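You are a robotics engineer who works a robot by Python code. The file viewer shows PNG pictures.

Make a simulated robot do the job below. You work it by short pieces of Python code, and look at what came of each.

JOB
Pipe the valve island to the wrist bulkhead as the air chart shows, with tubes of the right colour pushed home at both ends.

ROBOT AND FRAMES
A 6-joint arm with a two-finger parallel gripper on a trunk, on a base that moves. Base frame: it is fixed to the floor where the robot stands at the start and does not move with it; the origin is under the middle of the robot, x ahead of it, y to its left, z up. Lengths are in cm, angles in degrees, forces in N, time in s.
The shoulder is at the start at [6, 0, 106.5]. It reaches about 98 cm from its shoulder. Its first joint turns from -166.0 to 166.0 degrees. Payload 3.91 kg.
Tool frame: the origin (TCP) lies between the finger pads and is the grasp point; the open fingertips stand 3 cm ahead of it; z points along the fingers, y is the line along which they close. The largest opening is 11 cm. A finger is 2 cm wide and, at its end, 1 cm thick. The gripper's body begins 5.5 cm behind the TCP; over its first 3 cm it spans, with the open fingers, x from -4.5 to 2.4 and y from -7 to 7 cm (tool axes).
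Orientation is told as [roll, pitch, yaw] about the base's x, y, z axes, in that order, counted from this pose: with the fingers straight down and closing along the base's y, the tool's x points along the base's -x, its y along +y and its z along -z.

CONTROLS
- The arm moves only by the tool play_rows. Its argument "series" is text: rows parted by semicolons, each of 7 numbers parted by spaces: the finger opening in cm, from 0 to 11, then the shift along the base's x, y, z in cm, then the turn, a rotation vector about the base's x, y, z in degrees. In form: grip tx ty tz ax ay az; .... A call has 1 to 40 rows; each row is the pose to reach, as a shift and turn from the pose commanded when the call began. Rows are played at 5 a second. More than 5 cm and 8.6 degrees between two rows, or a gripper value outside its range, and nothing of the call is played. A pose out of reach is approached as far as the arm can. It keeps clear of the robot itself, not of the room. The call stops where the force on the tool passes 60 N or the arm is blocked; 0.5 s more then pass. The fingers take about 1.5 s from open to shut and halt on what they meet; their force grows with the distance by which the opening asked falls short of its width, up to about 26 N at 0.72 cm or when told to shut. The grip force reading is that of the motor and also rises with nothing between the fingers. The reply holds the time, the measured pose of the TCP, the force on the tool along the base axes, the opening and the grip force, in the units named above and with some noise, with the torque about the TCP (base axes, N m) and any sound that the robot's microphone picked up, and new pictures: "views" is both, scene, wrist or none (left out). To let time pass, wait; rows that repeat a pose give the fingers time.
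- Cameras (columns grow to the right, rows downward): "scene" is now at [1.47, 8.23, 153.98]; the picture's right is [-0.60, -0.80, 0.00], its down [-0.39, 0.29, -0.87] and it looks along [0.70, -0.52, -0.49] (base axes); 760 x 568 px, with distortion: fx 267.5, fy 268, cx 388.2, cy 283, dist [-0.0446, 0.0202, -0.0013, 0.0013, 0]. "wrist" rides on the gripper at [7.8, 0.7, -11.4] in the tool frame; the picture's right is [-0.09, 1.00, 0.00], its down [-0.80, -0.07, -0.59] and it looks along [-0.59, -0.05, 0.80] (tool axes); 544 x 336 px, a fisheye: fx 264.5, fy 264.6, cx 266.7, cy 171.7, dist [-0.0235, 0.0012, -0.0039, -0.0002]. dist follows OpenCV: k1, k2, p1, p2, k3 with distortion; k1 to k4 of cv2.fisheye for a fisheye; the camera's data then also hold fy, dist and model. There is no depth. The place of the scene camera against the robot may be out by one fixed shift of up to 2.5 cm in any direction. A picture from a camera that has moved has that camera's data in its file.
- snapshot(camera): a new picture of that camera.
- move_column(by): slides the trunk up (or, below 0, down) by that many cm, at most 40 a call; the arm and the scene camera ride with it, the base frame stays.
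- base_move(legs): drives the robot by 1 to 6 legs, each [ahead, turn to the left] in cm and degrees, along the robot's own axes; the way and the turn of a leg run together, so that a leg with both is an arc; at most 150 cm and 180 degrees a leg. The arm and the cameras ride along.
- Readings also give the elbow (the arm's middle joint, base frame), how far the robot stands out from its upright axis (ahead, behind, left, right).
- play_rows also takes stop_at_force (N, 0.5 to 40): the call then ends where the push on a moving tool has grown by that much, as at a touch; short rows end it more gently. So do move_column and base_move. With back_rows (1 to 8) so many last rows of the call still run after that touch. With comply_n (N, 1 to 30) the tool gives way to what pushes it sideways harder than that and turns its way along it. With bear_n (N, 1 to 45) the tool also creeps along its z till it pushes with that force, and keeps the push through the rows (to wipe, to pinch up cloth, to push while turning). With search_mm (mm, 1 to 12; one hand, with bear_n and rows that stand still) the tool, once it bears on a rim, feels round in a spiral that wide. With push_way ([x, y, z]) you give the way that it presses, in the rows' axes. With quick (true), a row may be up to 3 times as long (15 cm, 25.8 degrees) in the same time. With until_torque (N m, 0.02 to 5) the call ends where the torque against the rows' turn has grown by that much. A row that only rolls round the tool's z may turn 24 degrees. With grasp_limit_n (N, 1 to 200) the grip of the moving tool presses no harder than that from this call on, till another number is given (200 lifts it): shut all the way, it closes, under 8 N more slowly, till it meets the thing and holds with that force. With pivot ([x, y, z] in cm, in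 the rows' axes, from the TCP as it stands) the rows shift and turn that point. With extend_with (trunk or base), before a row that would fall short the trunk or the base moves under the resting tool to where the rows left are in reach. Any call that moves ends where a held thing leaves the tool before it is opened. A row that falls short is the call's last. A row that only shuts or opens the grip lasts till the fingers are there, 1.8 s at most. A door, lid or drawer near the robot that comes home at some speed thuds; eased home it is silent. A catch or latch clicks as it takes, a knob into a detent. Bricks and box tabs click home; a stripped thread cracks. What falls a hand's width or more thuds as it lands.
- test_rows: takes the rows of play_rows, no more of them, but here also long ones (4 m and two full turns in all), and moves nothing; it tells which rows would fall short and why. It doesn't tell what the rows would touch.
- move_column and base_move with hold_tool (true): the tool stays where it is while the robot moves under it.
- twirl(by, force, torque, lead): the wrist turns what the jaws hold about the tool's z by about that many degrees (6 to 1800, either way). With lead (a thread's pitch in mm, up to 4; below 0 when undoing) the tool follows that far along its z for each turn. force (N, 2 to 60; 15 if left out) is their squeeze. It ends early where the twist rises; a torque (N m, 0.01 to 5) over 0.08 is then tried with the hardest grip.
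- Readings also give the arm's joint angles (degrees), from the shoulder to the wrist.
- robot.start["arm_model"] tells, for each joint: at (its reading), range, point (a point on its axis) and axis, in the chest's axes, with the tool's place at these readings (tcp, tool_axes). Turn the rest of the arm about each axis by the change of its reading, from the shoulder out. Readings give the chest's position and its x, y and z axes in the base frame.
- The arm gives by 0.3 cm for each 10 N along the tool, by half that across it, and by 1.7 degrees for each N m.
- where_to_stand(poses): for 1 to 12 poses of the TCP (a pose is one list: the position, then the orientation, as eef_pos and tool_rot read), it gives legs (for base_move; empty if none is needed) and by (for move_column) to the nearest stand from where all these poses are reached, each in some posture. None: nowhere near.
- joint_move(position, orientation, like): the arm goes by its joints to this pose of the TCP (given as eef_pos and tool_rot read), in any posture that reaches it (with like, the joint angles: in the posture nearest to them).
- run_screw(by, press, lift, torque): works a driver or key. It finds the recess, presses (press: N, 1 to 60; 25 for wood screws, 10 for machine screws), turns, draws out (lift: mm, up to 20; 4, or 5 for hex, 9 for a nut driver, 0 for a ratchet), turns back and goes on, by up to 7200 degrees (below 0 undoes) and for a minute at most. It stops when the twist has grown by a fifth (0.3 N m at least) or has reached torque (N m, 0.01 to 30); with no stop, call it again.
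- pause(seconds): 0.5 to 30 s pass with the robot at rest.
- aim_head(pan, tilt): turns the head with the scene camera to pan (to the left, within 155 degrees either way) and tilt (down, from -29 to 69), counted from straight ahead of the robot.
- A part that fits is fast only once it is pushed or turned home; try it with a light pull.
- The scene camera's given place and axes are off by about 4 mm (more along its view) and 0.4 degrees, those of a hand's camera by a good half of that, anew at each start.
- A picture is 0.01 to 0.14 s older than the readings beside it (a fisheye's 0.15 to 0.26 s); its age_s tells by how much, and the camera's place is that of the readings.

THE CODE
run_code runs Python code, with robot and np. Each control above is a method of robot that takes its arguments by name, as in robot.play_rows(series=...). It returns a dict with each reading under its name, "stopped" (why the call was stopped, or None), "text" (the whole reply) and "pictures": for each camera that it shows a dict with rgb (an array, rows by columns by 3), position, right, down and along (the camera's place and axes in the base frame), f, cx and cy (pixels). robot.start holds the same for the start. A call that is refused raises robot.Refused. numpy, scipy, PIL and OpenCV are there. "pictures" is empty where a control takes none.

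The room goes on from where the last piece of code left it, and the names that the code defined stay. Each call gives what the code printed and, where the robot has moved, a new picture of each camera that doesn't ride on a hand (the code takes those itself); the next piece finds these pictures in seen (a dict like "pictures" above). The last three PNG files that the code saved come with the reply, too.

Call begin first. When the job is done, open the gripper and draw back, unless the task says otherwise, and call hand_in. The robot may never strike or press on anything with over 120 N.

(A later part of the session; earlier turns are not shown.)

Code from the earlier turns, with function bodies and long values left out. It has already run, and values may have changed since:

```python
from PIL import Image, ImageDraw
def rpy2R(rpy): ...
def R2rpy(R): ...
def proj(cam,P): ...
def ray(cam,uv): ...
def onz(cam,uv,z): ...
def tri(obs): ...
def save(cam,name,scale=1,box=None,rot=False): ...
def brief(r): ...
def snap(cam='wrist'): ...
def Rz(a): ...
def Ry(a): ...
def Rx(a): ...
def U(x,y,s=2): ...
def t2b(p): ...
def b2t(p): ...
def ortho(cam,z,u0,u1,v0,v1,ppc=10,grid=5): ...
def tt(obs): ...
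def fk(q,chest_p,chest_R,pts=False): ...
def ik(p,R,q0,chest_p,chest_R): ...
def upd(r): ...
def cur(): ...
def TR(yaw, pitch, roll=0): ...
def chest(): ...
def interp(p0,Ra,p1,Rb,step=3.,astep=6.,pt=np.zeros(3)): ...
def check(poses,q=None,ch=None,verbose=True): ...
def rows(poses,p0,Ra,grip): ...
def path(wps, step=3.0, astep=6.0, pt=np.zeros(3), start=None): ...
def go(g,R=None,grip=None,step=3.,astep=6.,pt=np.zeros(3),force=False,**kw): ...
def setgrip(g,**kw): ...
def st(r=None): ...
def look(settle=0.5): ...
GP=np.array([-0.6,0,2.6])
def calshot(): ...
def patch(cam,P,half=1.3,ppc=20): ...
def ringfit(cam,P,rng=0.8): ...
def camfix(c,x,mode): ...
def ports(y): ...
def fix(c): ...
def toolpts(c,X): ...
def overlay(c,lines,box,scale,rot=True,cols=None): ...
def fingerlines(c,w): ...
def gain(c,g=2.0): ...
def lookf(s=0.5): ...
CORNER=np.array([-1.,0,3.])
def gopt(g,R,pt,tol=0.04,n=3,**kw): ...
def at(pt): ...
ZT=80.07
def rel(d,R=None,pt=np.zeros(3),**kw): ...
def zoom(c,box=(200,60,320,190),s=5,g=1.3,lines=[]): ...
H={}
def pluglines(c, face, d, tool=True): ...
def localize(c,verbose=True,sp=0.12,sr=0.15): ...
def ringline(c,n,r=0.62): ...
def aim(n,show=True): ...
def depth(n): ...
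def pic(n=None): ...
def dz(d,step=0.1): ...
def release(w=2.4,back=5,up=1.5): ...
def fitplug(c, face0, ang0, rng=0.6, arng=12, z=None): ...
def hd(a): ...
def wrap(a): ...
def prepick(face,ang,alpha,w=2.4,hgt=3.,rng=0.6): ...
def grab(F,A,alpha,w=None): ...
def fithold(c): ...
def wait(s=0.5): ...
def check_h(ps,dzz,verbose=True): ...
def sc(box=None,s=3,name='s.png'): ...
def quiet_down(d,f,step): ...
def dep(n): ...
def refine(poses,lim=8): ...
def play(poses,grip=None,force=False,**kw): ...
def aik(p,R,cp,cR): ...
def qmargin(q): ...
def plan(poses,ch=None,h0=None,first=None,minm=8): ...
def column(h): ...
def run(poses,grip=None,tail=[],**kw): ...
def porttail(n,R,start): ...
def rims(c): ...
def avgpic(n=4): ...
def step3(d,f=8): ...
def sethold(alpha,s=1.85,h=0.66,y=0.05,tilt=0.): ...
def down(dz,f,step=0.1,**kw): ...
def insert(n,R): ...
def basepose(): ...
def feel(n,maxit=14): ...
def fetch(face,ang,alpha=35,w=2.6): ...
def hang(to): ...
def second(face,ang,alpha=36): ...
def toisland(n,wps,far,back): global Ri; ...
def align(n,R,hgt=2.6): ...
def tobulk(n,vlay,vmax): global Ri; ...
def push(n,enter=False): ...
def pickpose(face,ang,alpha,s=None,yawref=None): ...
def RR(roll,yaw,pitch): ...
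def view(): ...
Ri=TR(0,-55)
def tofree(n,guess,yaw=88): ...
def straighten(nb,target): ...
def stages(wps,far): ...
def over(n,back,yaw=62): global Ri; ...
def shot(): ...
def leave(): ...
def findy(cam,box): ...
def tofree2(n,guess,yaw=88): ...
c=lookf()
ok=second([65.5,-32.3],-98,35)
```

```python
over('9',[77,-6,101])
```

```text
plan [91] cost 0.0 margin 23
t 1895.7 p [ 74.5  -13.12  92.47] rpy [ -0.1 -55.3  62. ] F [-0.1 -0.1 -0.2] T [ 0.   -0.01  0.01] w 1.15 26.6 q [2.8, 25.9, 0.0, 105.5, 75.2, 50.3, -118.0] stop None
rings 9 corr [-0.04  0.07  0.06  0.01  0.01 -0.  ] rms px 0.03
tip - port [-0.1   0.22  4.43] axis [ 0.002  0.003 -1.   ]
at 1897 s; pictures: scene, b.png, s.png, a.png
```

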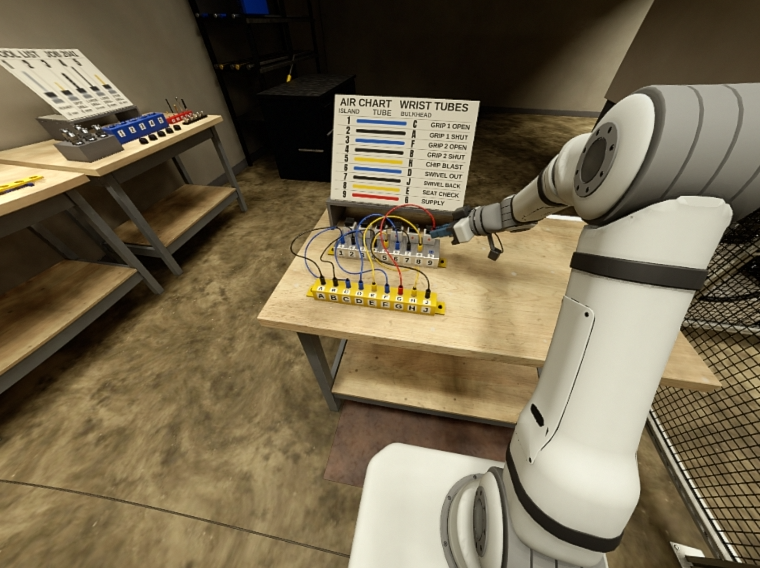

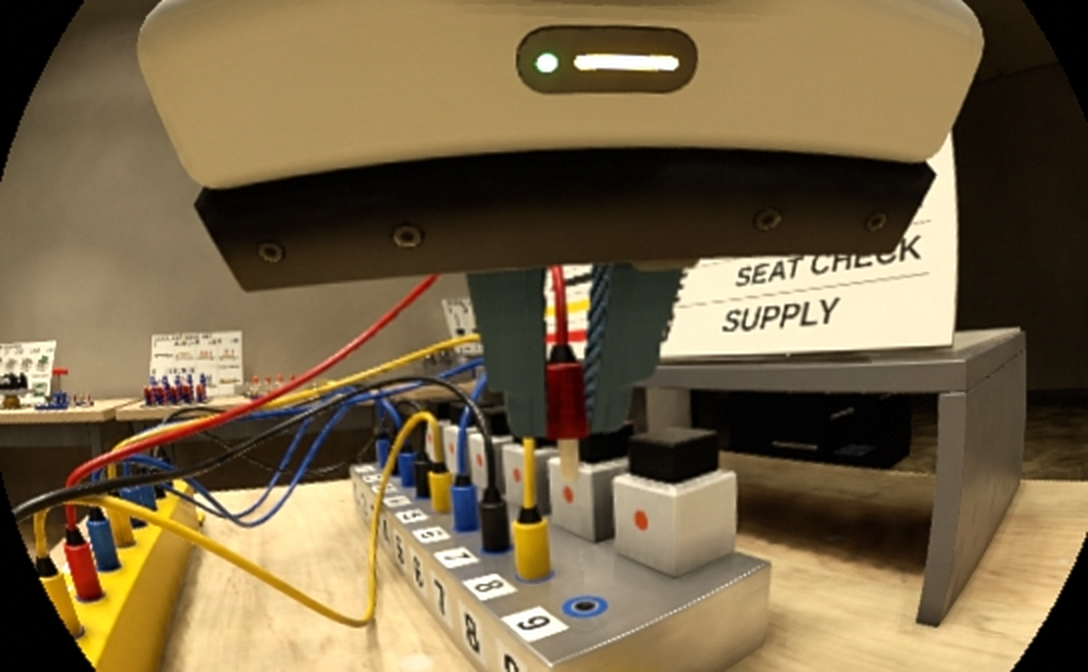

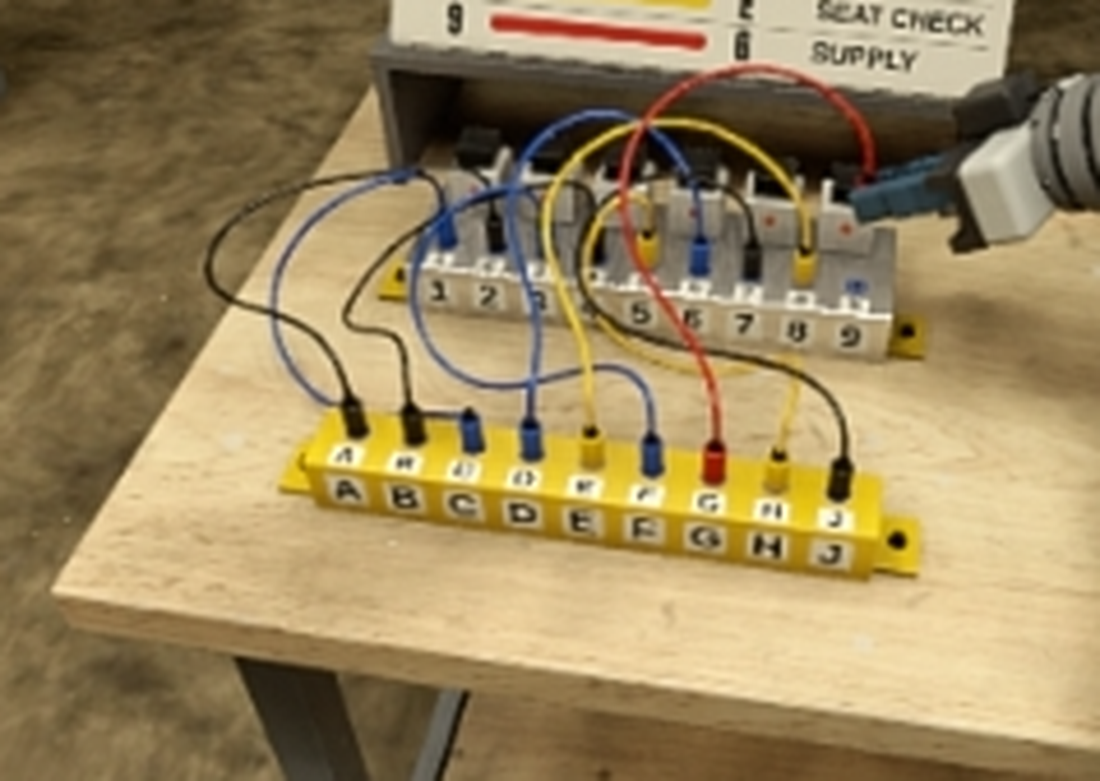

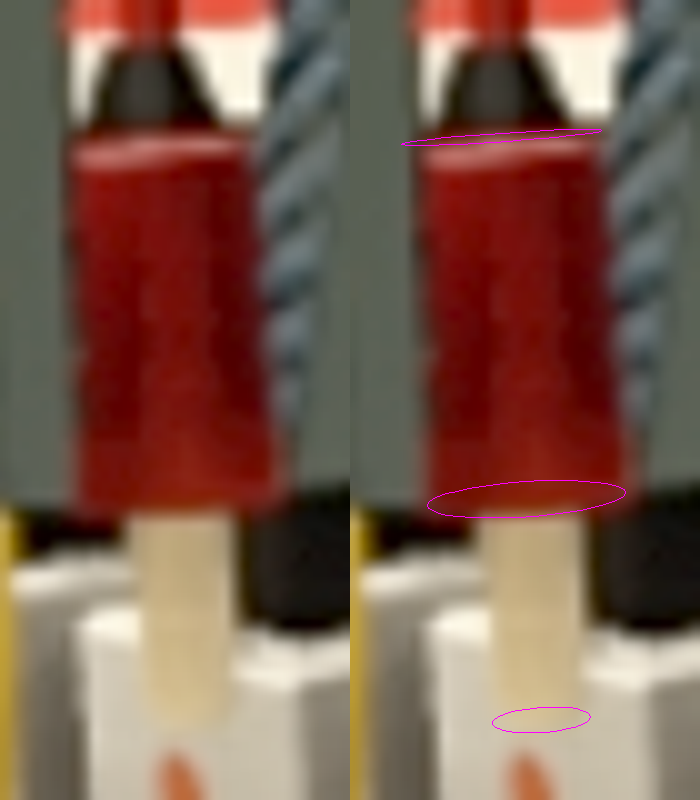

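```python
ok=insert('9',Ri); print(ok)
```

```text
rings 9 corr [-0.04  0.07  0.06  0.01  0.01 -0.  ] rms px 0.03
tip - port [-0.11  0.22  4.43] axis [ 0.002  0.003 -1.   ]
rings 9 corr [-0.02  0.06  0.09  0.01  0.   -0.  ] rms px 0.03
err [0.01 0.02 2.63]
above port [ 0.04 -0.14  0.26] [ 0.1 -0.3 -0. ]
touch False [] [-0.3  2.3  2.6] [-0.03 -0.   -0.3 ]
 feel False [] [-0.7  2.6  4.6] [ 0.04  0.03 -0.47]
 feel False [] [ 0.3 -1.2  3.2] [-0.05 -0.   -0.56]
 feel False [] [-0.2  0.7  4.5] [ 0.02  0.06 -0.69]
 feel False [] [-0.2  0.7  6.6] [-0.   -0.02 -0.78]
push False [] [0.3 0.8 9.5] [-0.02  0.01 -0.8 ]
push False [] [-0.2  1.1 12.2] [-0.06  0.07 -0.9 ]
push False ['heard: snap'] [-0.2  0.9 10.6] [-0.07  0.06 -1.3 ]
seat False [] [-0.4  1.  12.6] [-0.05  0.06 -1.33]
pull [-1.  -1.6 -5.7] moved 0.01
seated
True
at 1929 s; pictures: scene, a.png, b.png
```

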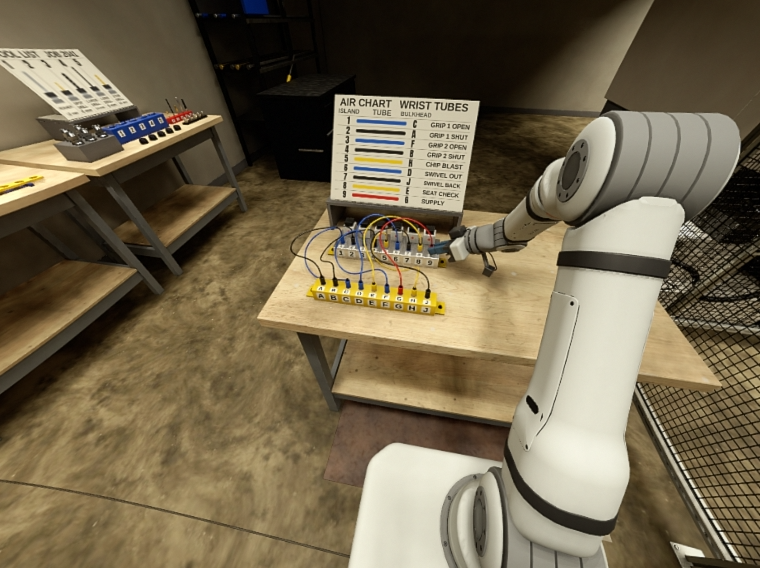

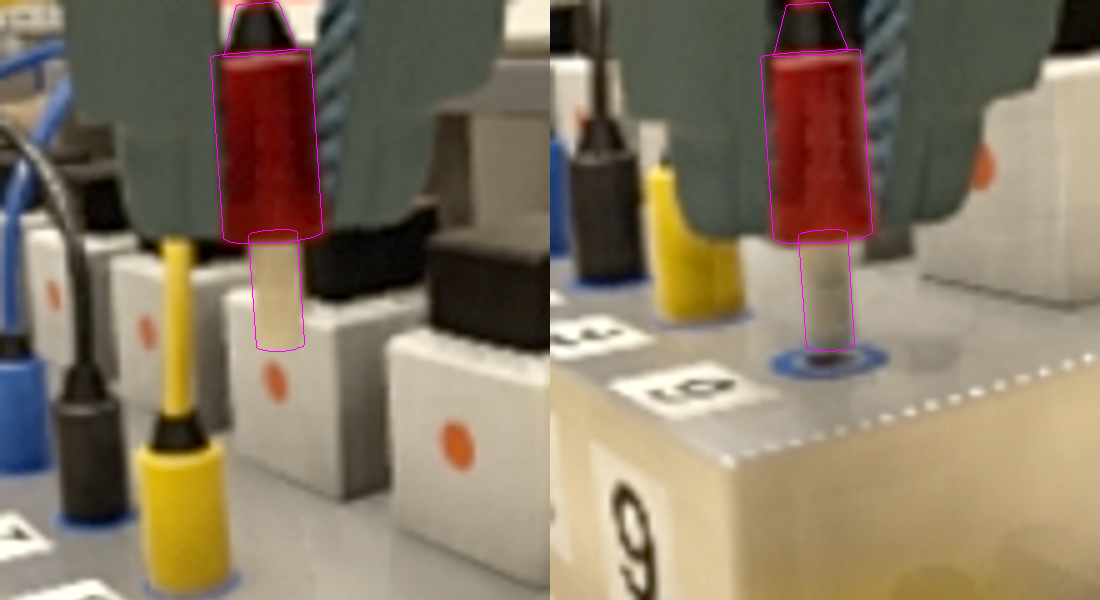

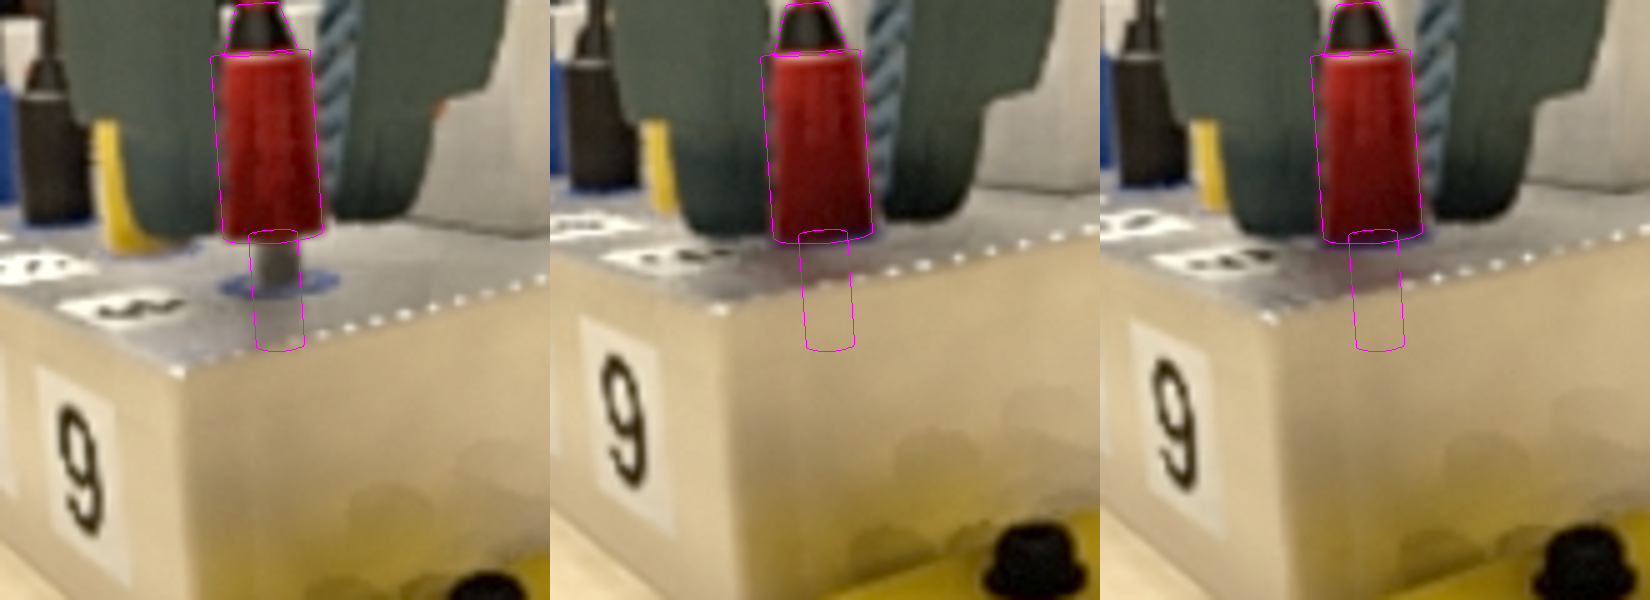

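```python
release(2.2,3,4); setgrip(10); c=avgpic(3); Image.fromarray(np.array(Image.fromarray(c['rgb']).rotate(180).crop((130,130,430,336)).resize((1200,824),Image.LANCZOS))).save('a.png')
p=at(GP); run(path([([p[0]-2,p[1]-4,103],TR(50,-40)),([58,2,108],TR(0,-10))],2.5,6,GP),grip=10)
c=lookf(); save(c,'c.png',2,rot=True); sc()
```

```text
t 1932.6 p [ 72.98 -15.94  90.77] rpy [  0.1 -54.8  61.9] F [0.5 0.1 0.1] T [-0.04  0.    0.  ] w 2.23 0.2 q [6.0, 26.1, 0.0, 108.3, 75.3, 51.6, -122.2] stop None
  >> joints allow a turn about the tool's z of: [290.0, -50.0]
plan [91] cost 0.0 margin 39
at 1941 s; pictures: scene, a.png, c.png, s.png
```

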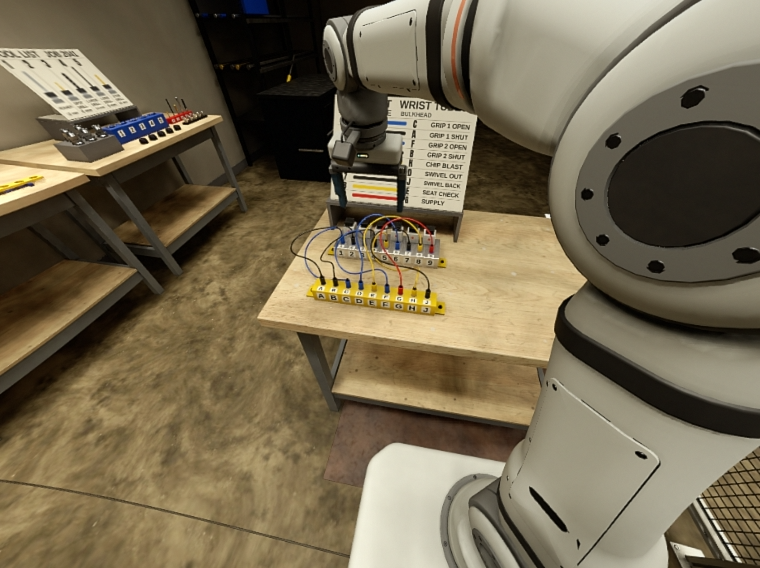

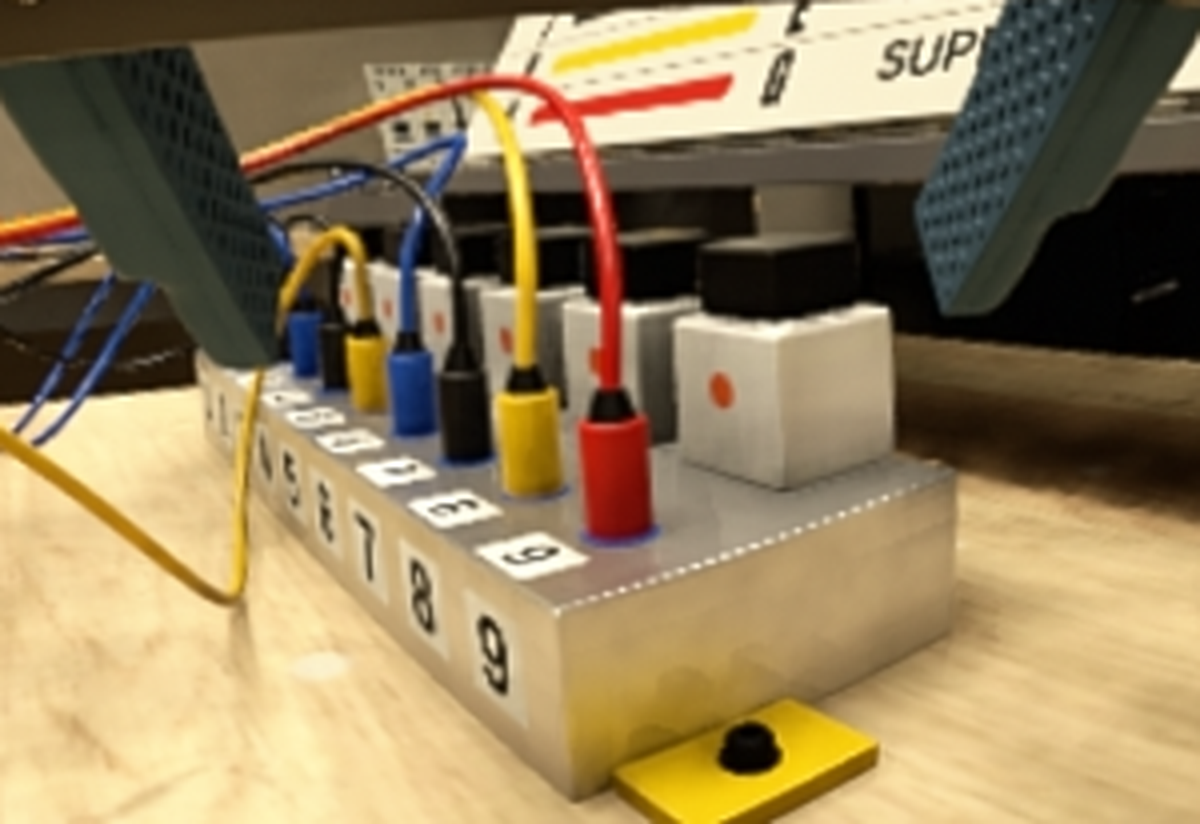

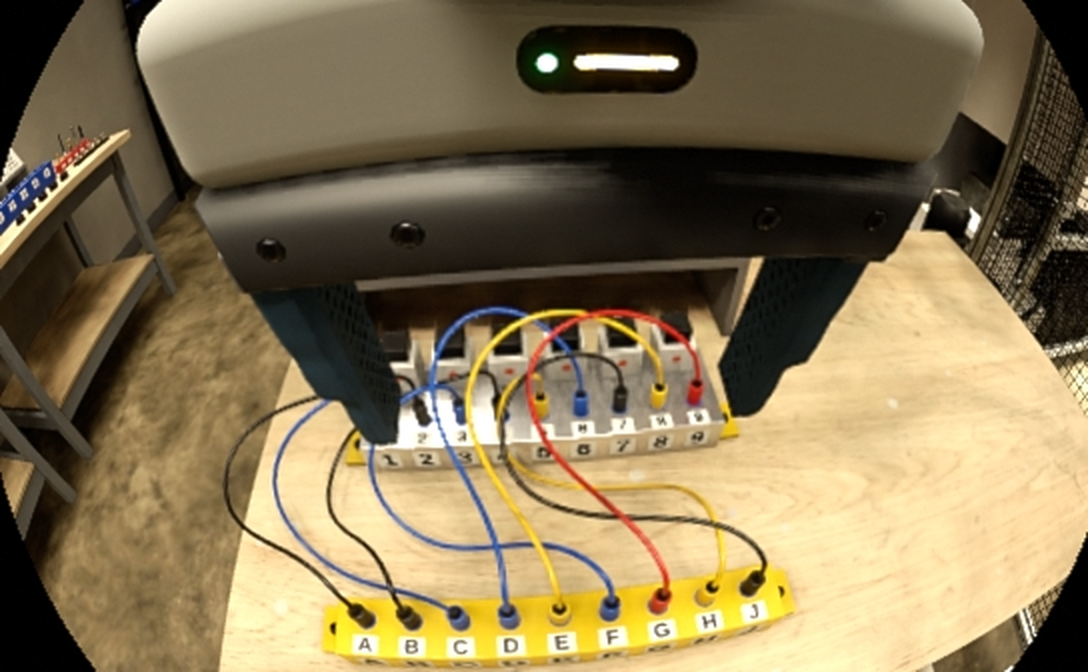

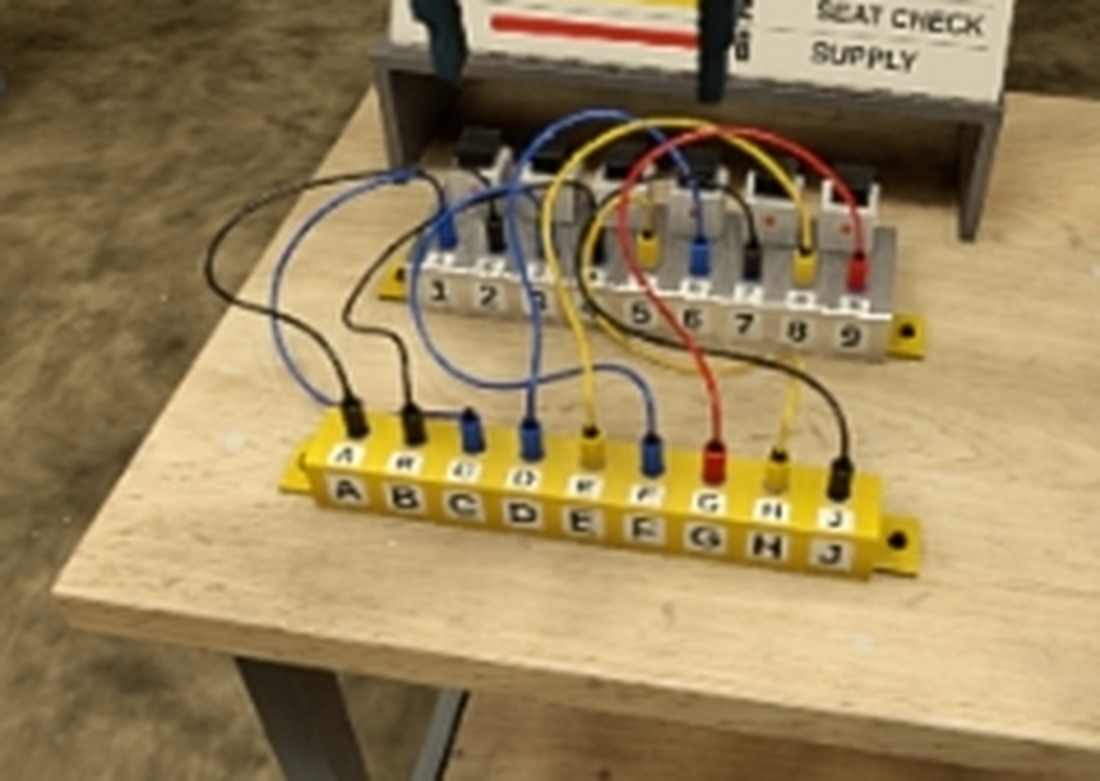

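```python
def crop(c,box=(100,150,450,336),s=4): return np.array(Image.fromarray(c['rgb']).rotate(180).crop(box).resize(((box[2]-box[0])*s,(box[3]-box[1])*s),Image.LANCZOS))
run(path([([54,11,102],TR(0,-30)),([53.5,11,91],TR(0,-50))],2,5,CORNER),grip=10); wait(0.5); st()
c=avgpic(3); A_=crop(c)
run(path([([54.5,-4,91],TR(0,-50))],2,5,CORNER),grip=10); wait(0.5); st()
c=avgpic(3); Image.fromarray(A_).save('a.png'); Image.fromarray(crop(c)).save('b.png')
run(path([([54.5,-2,103],TR(0,-30))],2,5,CORNER),grip=10)
```

```text
plan [91] cost 0.0 margin 24
t 1945.0 p [50.52 11.08 92.05] rpy [  0.9 -49.8  -0.7] F [0.6 0.1 0.1] T [ 0.02  0.03 -0.04] w 10.04 0.0 q [-62.1, 13.6, 0.0, 122.9, -74.9, 44.2, 120.2] stop None
plan [76] cost 3.5 margin 20
t 1950.9 p [51.59 -4.09 92.12] rpy [ -0.  -50.   -0.1] F [0.1 0.1 0.3] T [ 0.03  0.   -0.02] w 10.04 0.0 q [-46.6, -13.8, 0.0, 127.1, -55.5, 42.4, 81.2] stop None
plan [77] cost 0.0 margin 24
at 1953 s; pictures: scene, a.png, b.png
```

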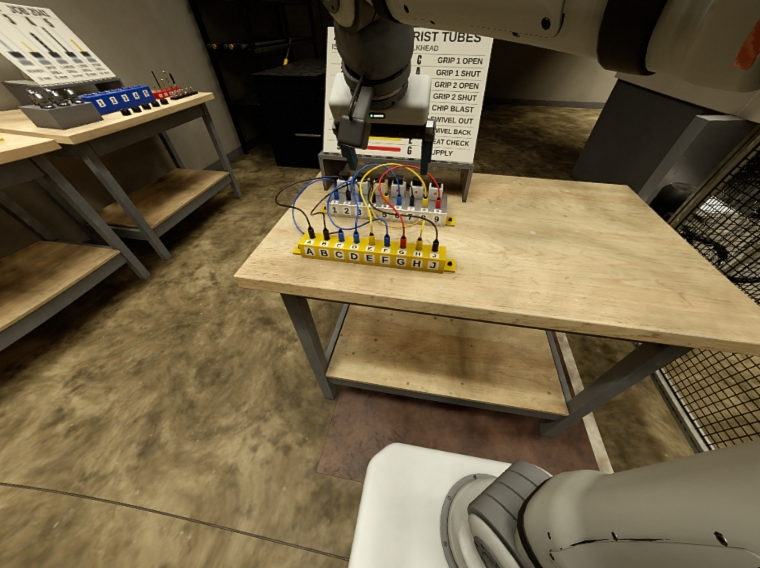

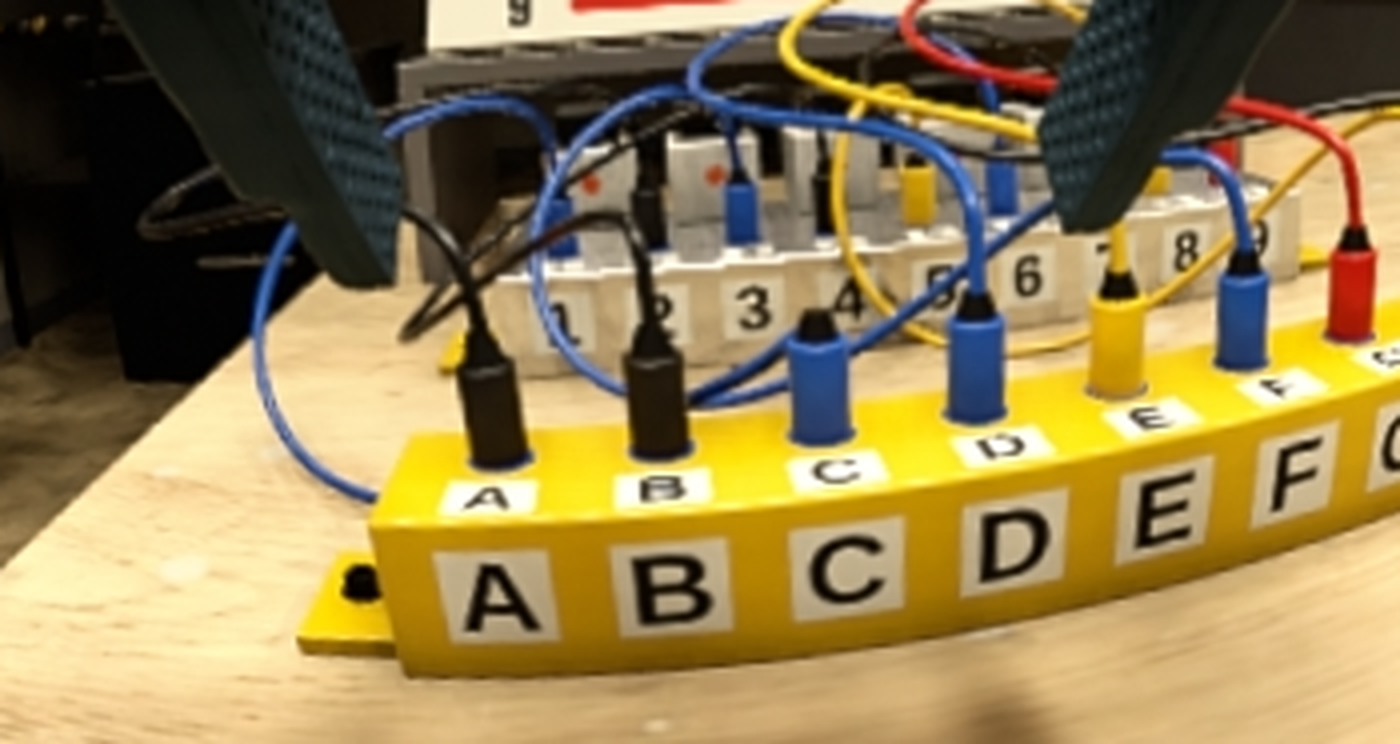

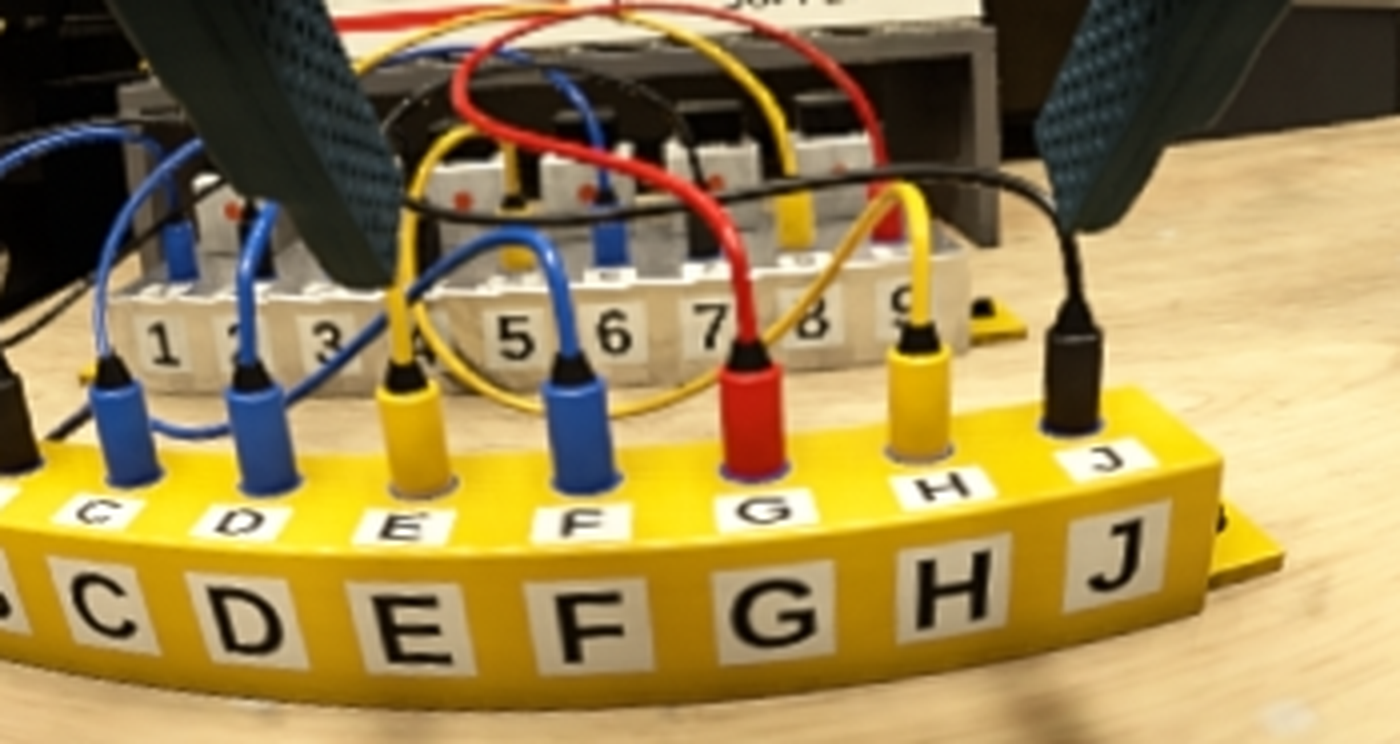

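```python
V=[]
run(path([([58,11,103],TR(0,0)),([61,11,97.5],TR(0,15))],2,5,CORNER),grip=10); wait(0.5); V.append(avgpic(3))
run(path([([60,13,100],TR(-30,0)),([60,14,96.5],TR(-70,-15))],2,5,CORNER),grip=10); wait(0.5); V.append(avgpic(3)); st()
for c,n in zip(V,['a.png','b.png']): Image.fromarray(crop(c,(120,130,440,336),4)).save(n)
print([k for k in V[0].keys()])
```

```text
plan [77, 92] cost 3.4 margin 22
plan [91] cost 0.0 margin 24
t 1964.8 p [59.54 15.75 99.16] rpy [  0.3 -15.  -70.1] F [-0.2 -0.   0.1] T [-0.02  0.    0.  ] w 10.04 0.0 q [-47.6, 33.9, 0.0, 66.7, -13.4, 86.3, 119.4] stop None
['position', 'right', 'down', 'along', 'f', 'cx', 'cy', 'fy', 'dist', 'model', 'age_s', 'rgb', 'p', 'R', 'w']
at 1965 s; pictures: scene, a.png, b.png
```

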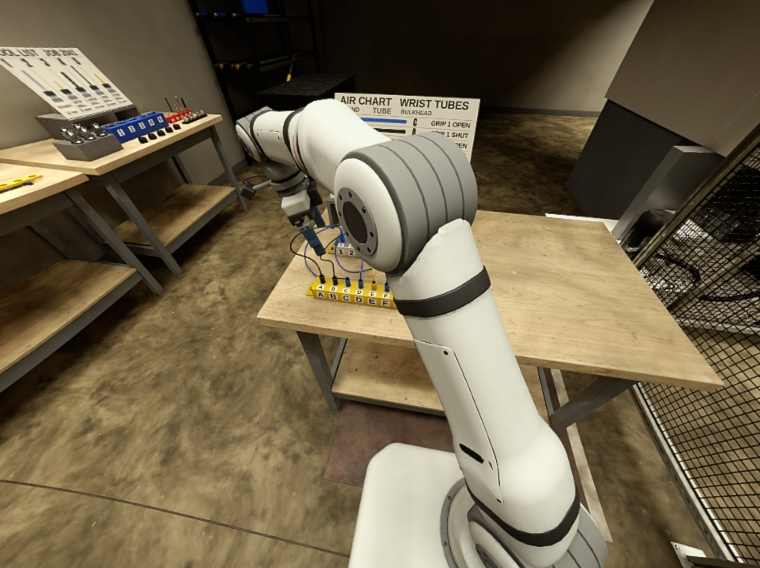

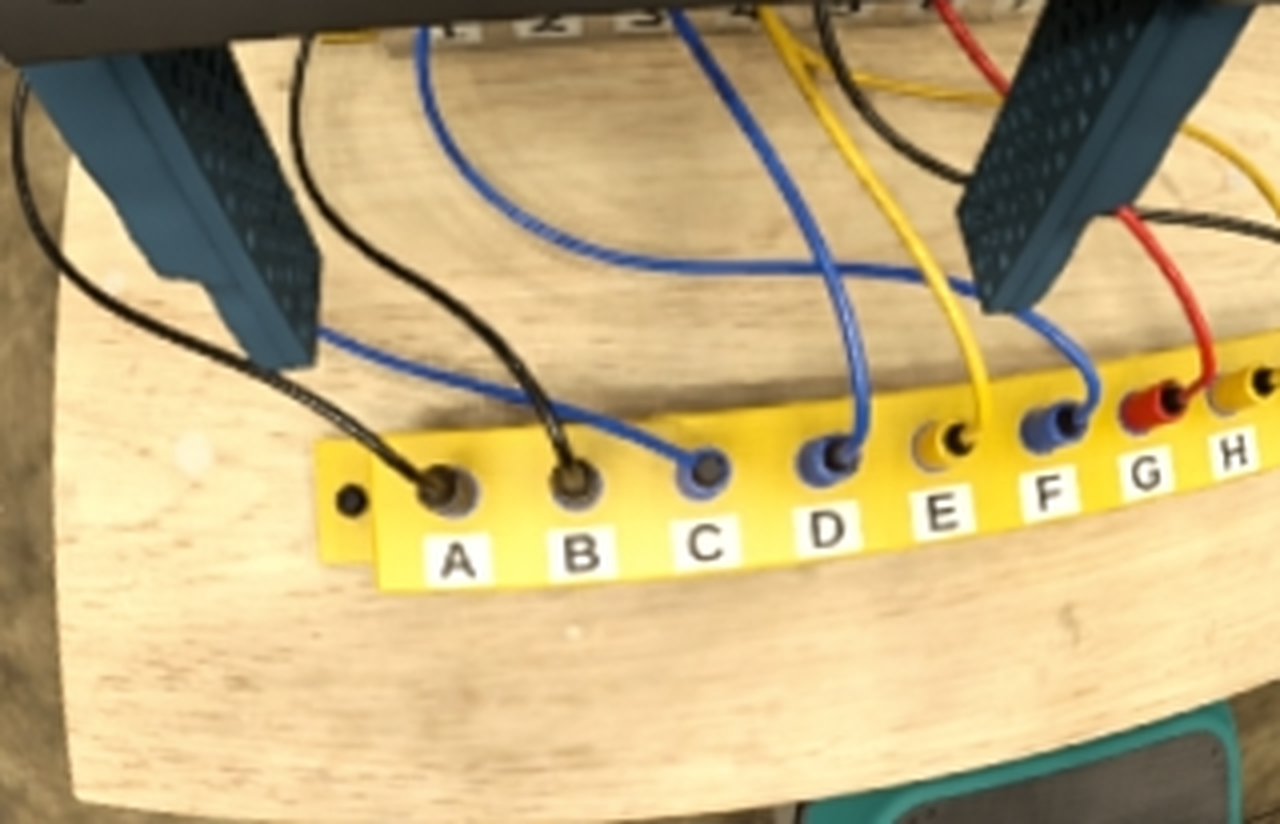

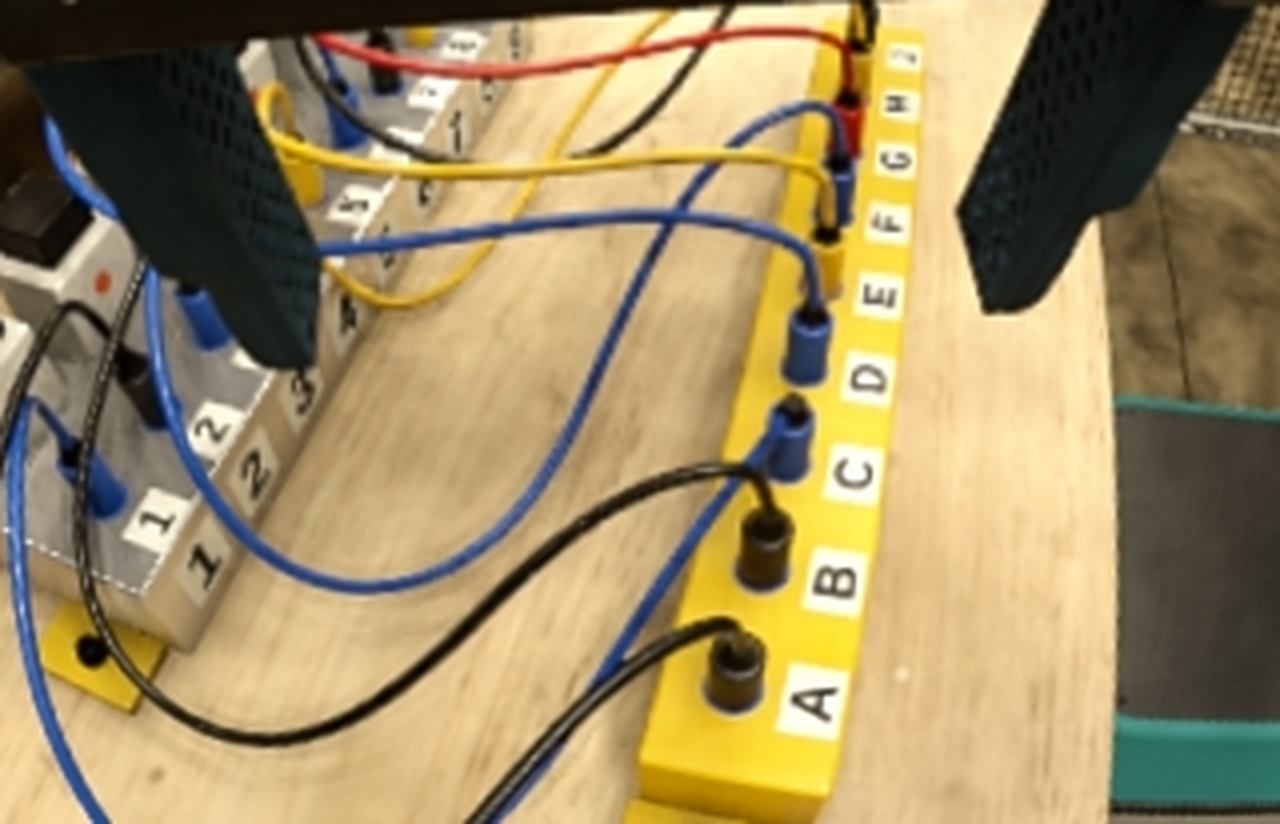

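```python
import time; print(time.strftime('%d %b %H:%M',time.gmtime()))
V=[]
run(path([([60,16,102],TR(-30,0)),([56,19,100],TR(0,-5))],2,5,CORNER),grip=11); wait(0.5); V.append(avgpic(3))
run(path([([70,19,103],TR(0,15))],2,5,CORNER),grip=11); wait(0.5); V.append(avgpic(3))
run(path([([64,28,101],TR(-45,-5)),([64,30,95],TR(-90,-30))],2,5,CORNER),grip=11); wait(0.5); V.append(avgpic(3)); st()
for c,n in zip(V,['a.png','b.png','c.png']): Image.fromarray(crop(c,(120,130,440,336),4)).save(n); print(np.round(b2t(c['position']),1))
```

```text
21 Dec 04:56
plan [91] cost 0.0 margin 28
plan [91, 110] cost 3.8 margin 9
plan [118] cost 70003.6 margin -99
Traceback (most recent call last):
  File "code138", line 5, in <module>
    run(path([([64,28,101],TR(-45,-5)),([64,30,95],TR(-90,-30))],2,5,CORNER),grip=11); wait(0.5); V.append(avgpic(3)); st()
    ~~~^^^^^^^^^^^^^^^^^^^^^^^^^^^^^^^^^^^^^^^^^^^^^^^^^^^^^^^^^^^^^^^^^^^^^^^^^^^^^^
  File "code53", line 4, in run
    if tot>1e3: raise RuntimeError('no plan')
                ^^^^^^^^^^^^^^^^^^^^^^^^^^^^^
RuntimeError: no plan
at 1976 s; pictures: scene
```

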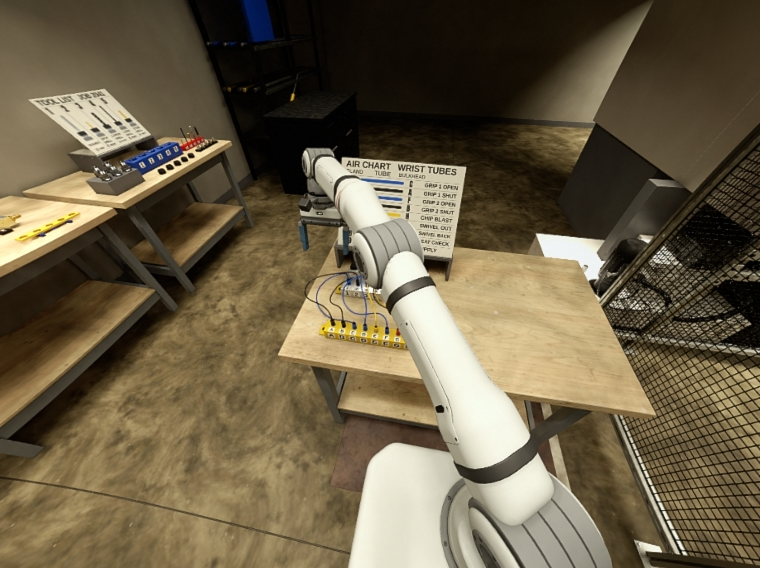

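```python
for c,n in zip(V,['a.png','b.png']): Image.fromarray(crop(c,(120,130,440,336),4)).save(n); print(np.round(b2t(c['position']),1))
st()
```

```text
[ 46.2  20.1 113.5]
[ 65.4  20.1 119.1]
t 1976.5 p [ 69.78  19.   106.37] rpy [-0.1 14.8  0.1] F [-0.1 -0.2 -0.2] T [0.02 0.02 0.01] w 11.0 0.1 q [-36.8, 62.6, 0.0, 31.0, 8.8, 98.3, 37.0] stop None
at 1976 s; pictures: a.png, b.png
```

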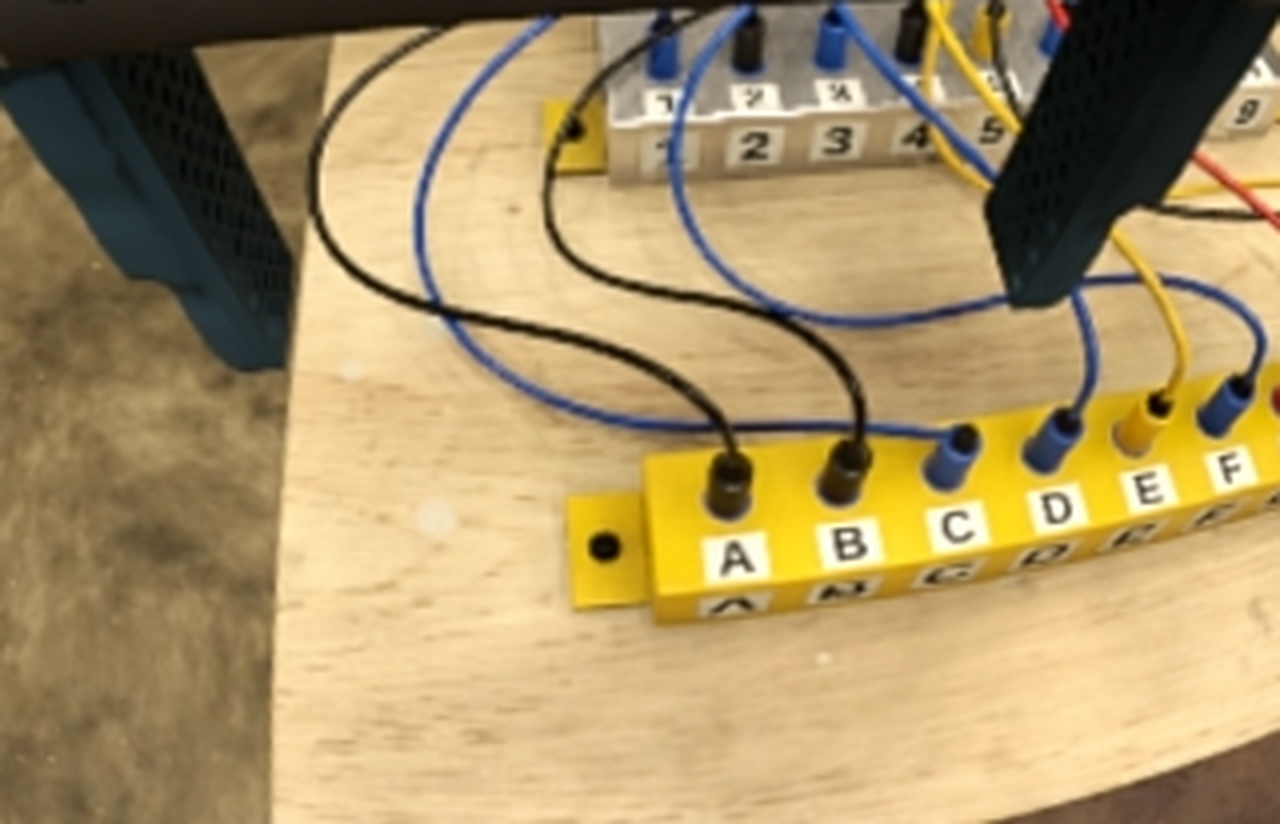

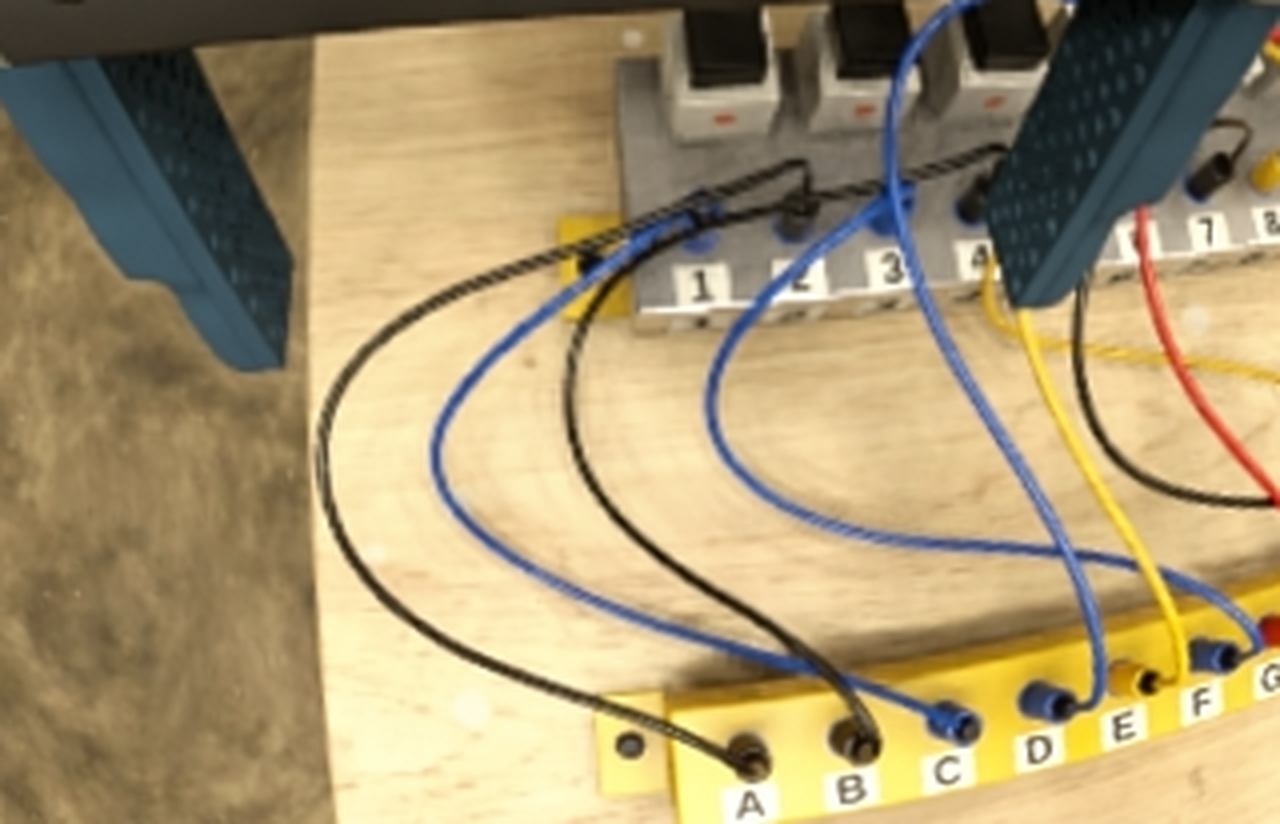

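```python
def px(P): return np.array([np.array(U(2*(120+x/4),2*(130+y/4))).ravel() for x,y in P])
cb={'C':[(935,715),(880,690),(820,668),(740,652),(660,628),(580,595),(510,558),(460,515),(437,460),(450,405),(500,345),(560,298)],
'B':[(870,725),(845,685),(790,642),(730,600),(670,562),(615,515),(580,460),(568,390),(580,325),(620,275)],
'A':[(740,758),(680,732),(600,705),(500,668),(420,625),(360,570),(325,500),(325,420),(360,355),(440,298)]}
ca={'C':[(940,433),(880,428),(800,426),(720,427),(650,425),(590,413),(530,390),(480,355),(445,315),(423,260),(420,210),(435,155),(470,95),(515,45),(550,18)],
'B':[(858,440),(858,400),(840,362),(800,328),(750,307),(690,297),(630,285),(580,265),(553,230),(548,190),(560,140),(590,90),(640,45),(700,15)],
'A':[(733,450),(715,410),(680,380),(630,353),(570,335),(500,322),(440,310),(380,288),(335,255),(315,205),(320,145),(350,95),(400,55),(450,25)]}
T3={}
for k in 'CBA':
    a=px(ca[k]); t=np.linspace(0,len(a)-1,400); a=np.c_[np.interp(t,range(len(a)),a[:,0]),np.interp(t,range(len(a)),a[:,1])]
    out=[]
    for q in px(cb[k]):
        zz=np.arange(80,96,0.1); X=np.array([onz(V[1],q,z)[0] for z in zz]); uv=proj(V[0],X); d=np.linalg.norm(uv[:,None]-a[None],axis=2).min(1); i=d.argmin(); out.append(np.r_[b2t(X[i]),d[i]])
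    T3[k]=np.array(out); print(k); print(np.round(T3[k],1))
```

```text
C
[[58.2 10.  85.9  0. ]
 [59.2 11.5 84.7  0.2]
 [60.1 13.1 83.4  0.2]
 [60.9 15.6 82.3  0.3]
 [61.9 18.2 81.   0.2]
 [63.3 20.9 80.4  0.3]
 [64.8 23.3 80.8  0.2]
 [66.4 24.8 82.1  0.1]
 [68.4 25.5 82.2  0.1]
 [69.7 24.4 86.7  0.2]
 [71.2 22.5 88.6  0.2]
 [72.2 20.7 89.8  0.2]]
B
[[58.6 12.5 87.2  0.1]
 [60.2 13.4 88.3  0.2]
 [61.7 14.9 88.   0.2]
 [63.1 16.3 86.8  0.1]
 [64.4 18.  85.6  0.1]
 [65.9 19.6 92.3  0.1]
 [67.7 20.5 87.9  0. ]
 [70.7 20.8 81.7  0.1]
 [72.7 20.2 83.6  0.1]
 [74.  18.7 85.1  0.2]]
A
[[58.4 16.7 88.6  0.2]
 [59.6 18.3 89.4  0.2]
 [60.6 20.4 89.5  0.3]
 [61.8 23.1 88.9  0.2]
 [63.  25.4 88.3  0.3]
 [64.8 25.7 94.2  0.2]
 [66.8 28.1 87.9  0.3]
 [69.9 29.3 83.   0. ]
 [71.1 26.7 88.7  0.2]
 [72.5 24.1 89.6  0.2]]
at 1976 s; pictures: none, as the robot has not moved
```

```python
print(CORNER,GP); FT=np.array([0,0,CORNER[2]]); G0=np.array([62.6,19.6,ZT]); R0=TR(62,0)
ps=path([([64,19,102],TR(30,0)),(G0+[0,0,13],R0)],2,5,FT)
tail=path([(G0,R0),([62.5,18.5,88],TR(62,-15)),([61.8,16.9,95],TR(62,-45)),([59,12,99],TR(62,-70))],2,5,FT,start=ps[-1])
run(ps,grip=1.4,tail=tail); wait(0.5); st()
def mark(c,box=(200,130,360,290),s=5):
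    im=Image.fromarray(c['rgb']).rotate(180).crop(box).resize(((box[2]-box[0])*s,(box[3]-box[1])*s),Image.LANCZOS); d=ImageDraw.Draw(im)
    for k,col in (('C',(255,0,255)),):
        uv=proj(c,t2b(T3[k][:8,:3])); 
        for x,y in uv:
            X=(543.5-x-box[0])*s; Y=(335.5-y-box[1])*s; d.ellipse([X-3,Y-3,X+3,Y+3],outline=col)
    return np.array(im)
c=lookf(); Image.fromarray(mark(c,(170,130,400,336),4)).save('a.png'); sc()
```

```text
[-1.  0.  3.] [-0.6  0.   2.6]
plan [110, 74] cost 4.2 margin 18
check ok True margin 17 maxstep 63 minpitch 56 end [-44.  48.   0.  76.  -0.  56. -18.]
Traceback (most recent call last):
  File "code141", line 4, in <module>
    run(ps,grip=1.4,tail=tail); wait(0.5); st()
    ~~~^^^^^^^^^^^^^^^^^^^^^^^
  File "code53", line 10, in run
    r=play(poses[i:k],grip,**kw)
  File "code46", line 11, in play
    def play(poses,grip=None,force=False,**kw): return _play(refine(poses),grip,force,**kw)
                                                       ~~~~~^^^^^^^^^^^^^^^^^^^^^^^^^^^^^^^
  File "code9", line 42, in play
    check(poses); raise RuntimeError('path check failed')
                  ^^^^^^^^^^^^^^^^^^^^^^^^^^^^^^^^^^^^^^^
RuntimeError: path check failed
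at 1976 s; pictures: none, as the robot has not moved
```

```python
st(); print(chest()[0]); hs,tot,mm=plan(ps+tail); print(np.round(hs),len(ps))
ok,Q=check(ps); print(np.round(Q))
```

```text
t 1976.5 p [ 69.78  19.   106.37] rpy [-0.1 14.8  0.1] F [-0.1 -0.2 -0.2] T [0.02 0.02 0.01] w 11.0 0.1 q [-36.8, 62.6, 0.0, 31.0, 8.8, 98.3, 37.0] stop None
[  0.08 -27.14 109.75]
[110. 110. 110. 110. 110. 110. 110. 110. 110. 110. 110. 110. 110. 110. 110. 110. 110. 110. 110. 110. 110. 110. 110. 110. 110. 110. 110. 110. 110. 110. 110.
 110. 110.  74.  74.  74.  74.  74.  74.  74.  74.  74.  74.  74.] 13
check ok True margin 17 maxstep 66 minpitch 56 end [-44.  48.   0.  76.  -0.  56. -18.]
[[-37.  63.   0.  31.   9.  98.  37.]
 [-38.  58.   0.  40.   7.  92. -29.]
 [-39.  55.   0.  46.   6.  88. -33.]
 [-39.  52.   0.  52.   5.  83. -36.]
 [-40.  50.   0.  57.   3.  79. -40.]
 [-41.  47.   0.  61.   2.  75. -43.]
 [-42.  45.   0.  65.   1.  71. -46.]
 [-43.  43.   0.  70.  -0.  67. -49.]
 [-43.  44.   0.  71.  -0.  65. -44.]
 [-43.  44.   0.  72.  -0.  63. -39.]
 [-43.  45.   0.  73.  -0.  62. -34.]
 [-43.  46.   0.  74.  -0.  60. -29.]
 [-44.  47.   0.  75.  -0.  58. -23.]
 [-44.  48.   0.  76.  -0.  56. -18.]]
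at 1976 s; pictures: none, as the robot has not moved
```

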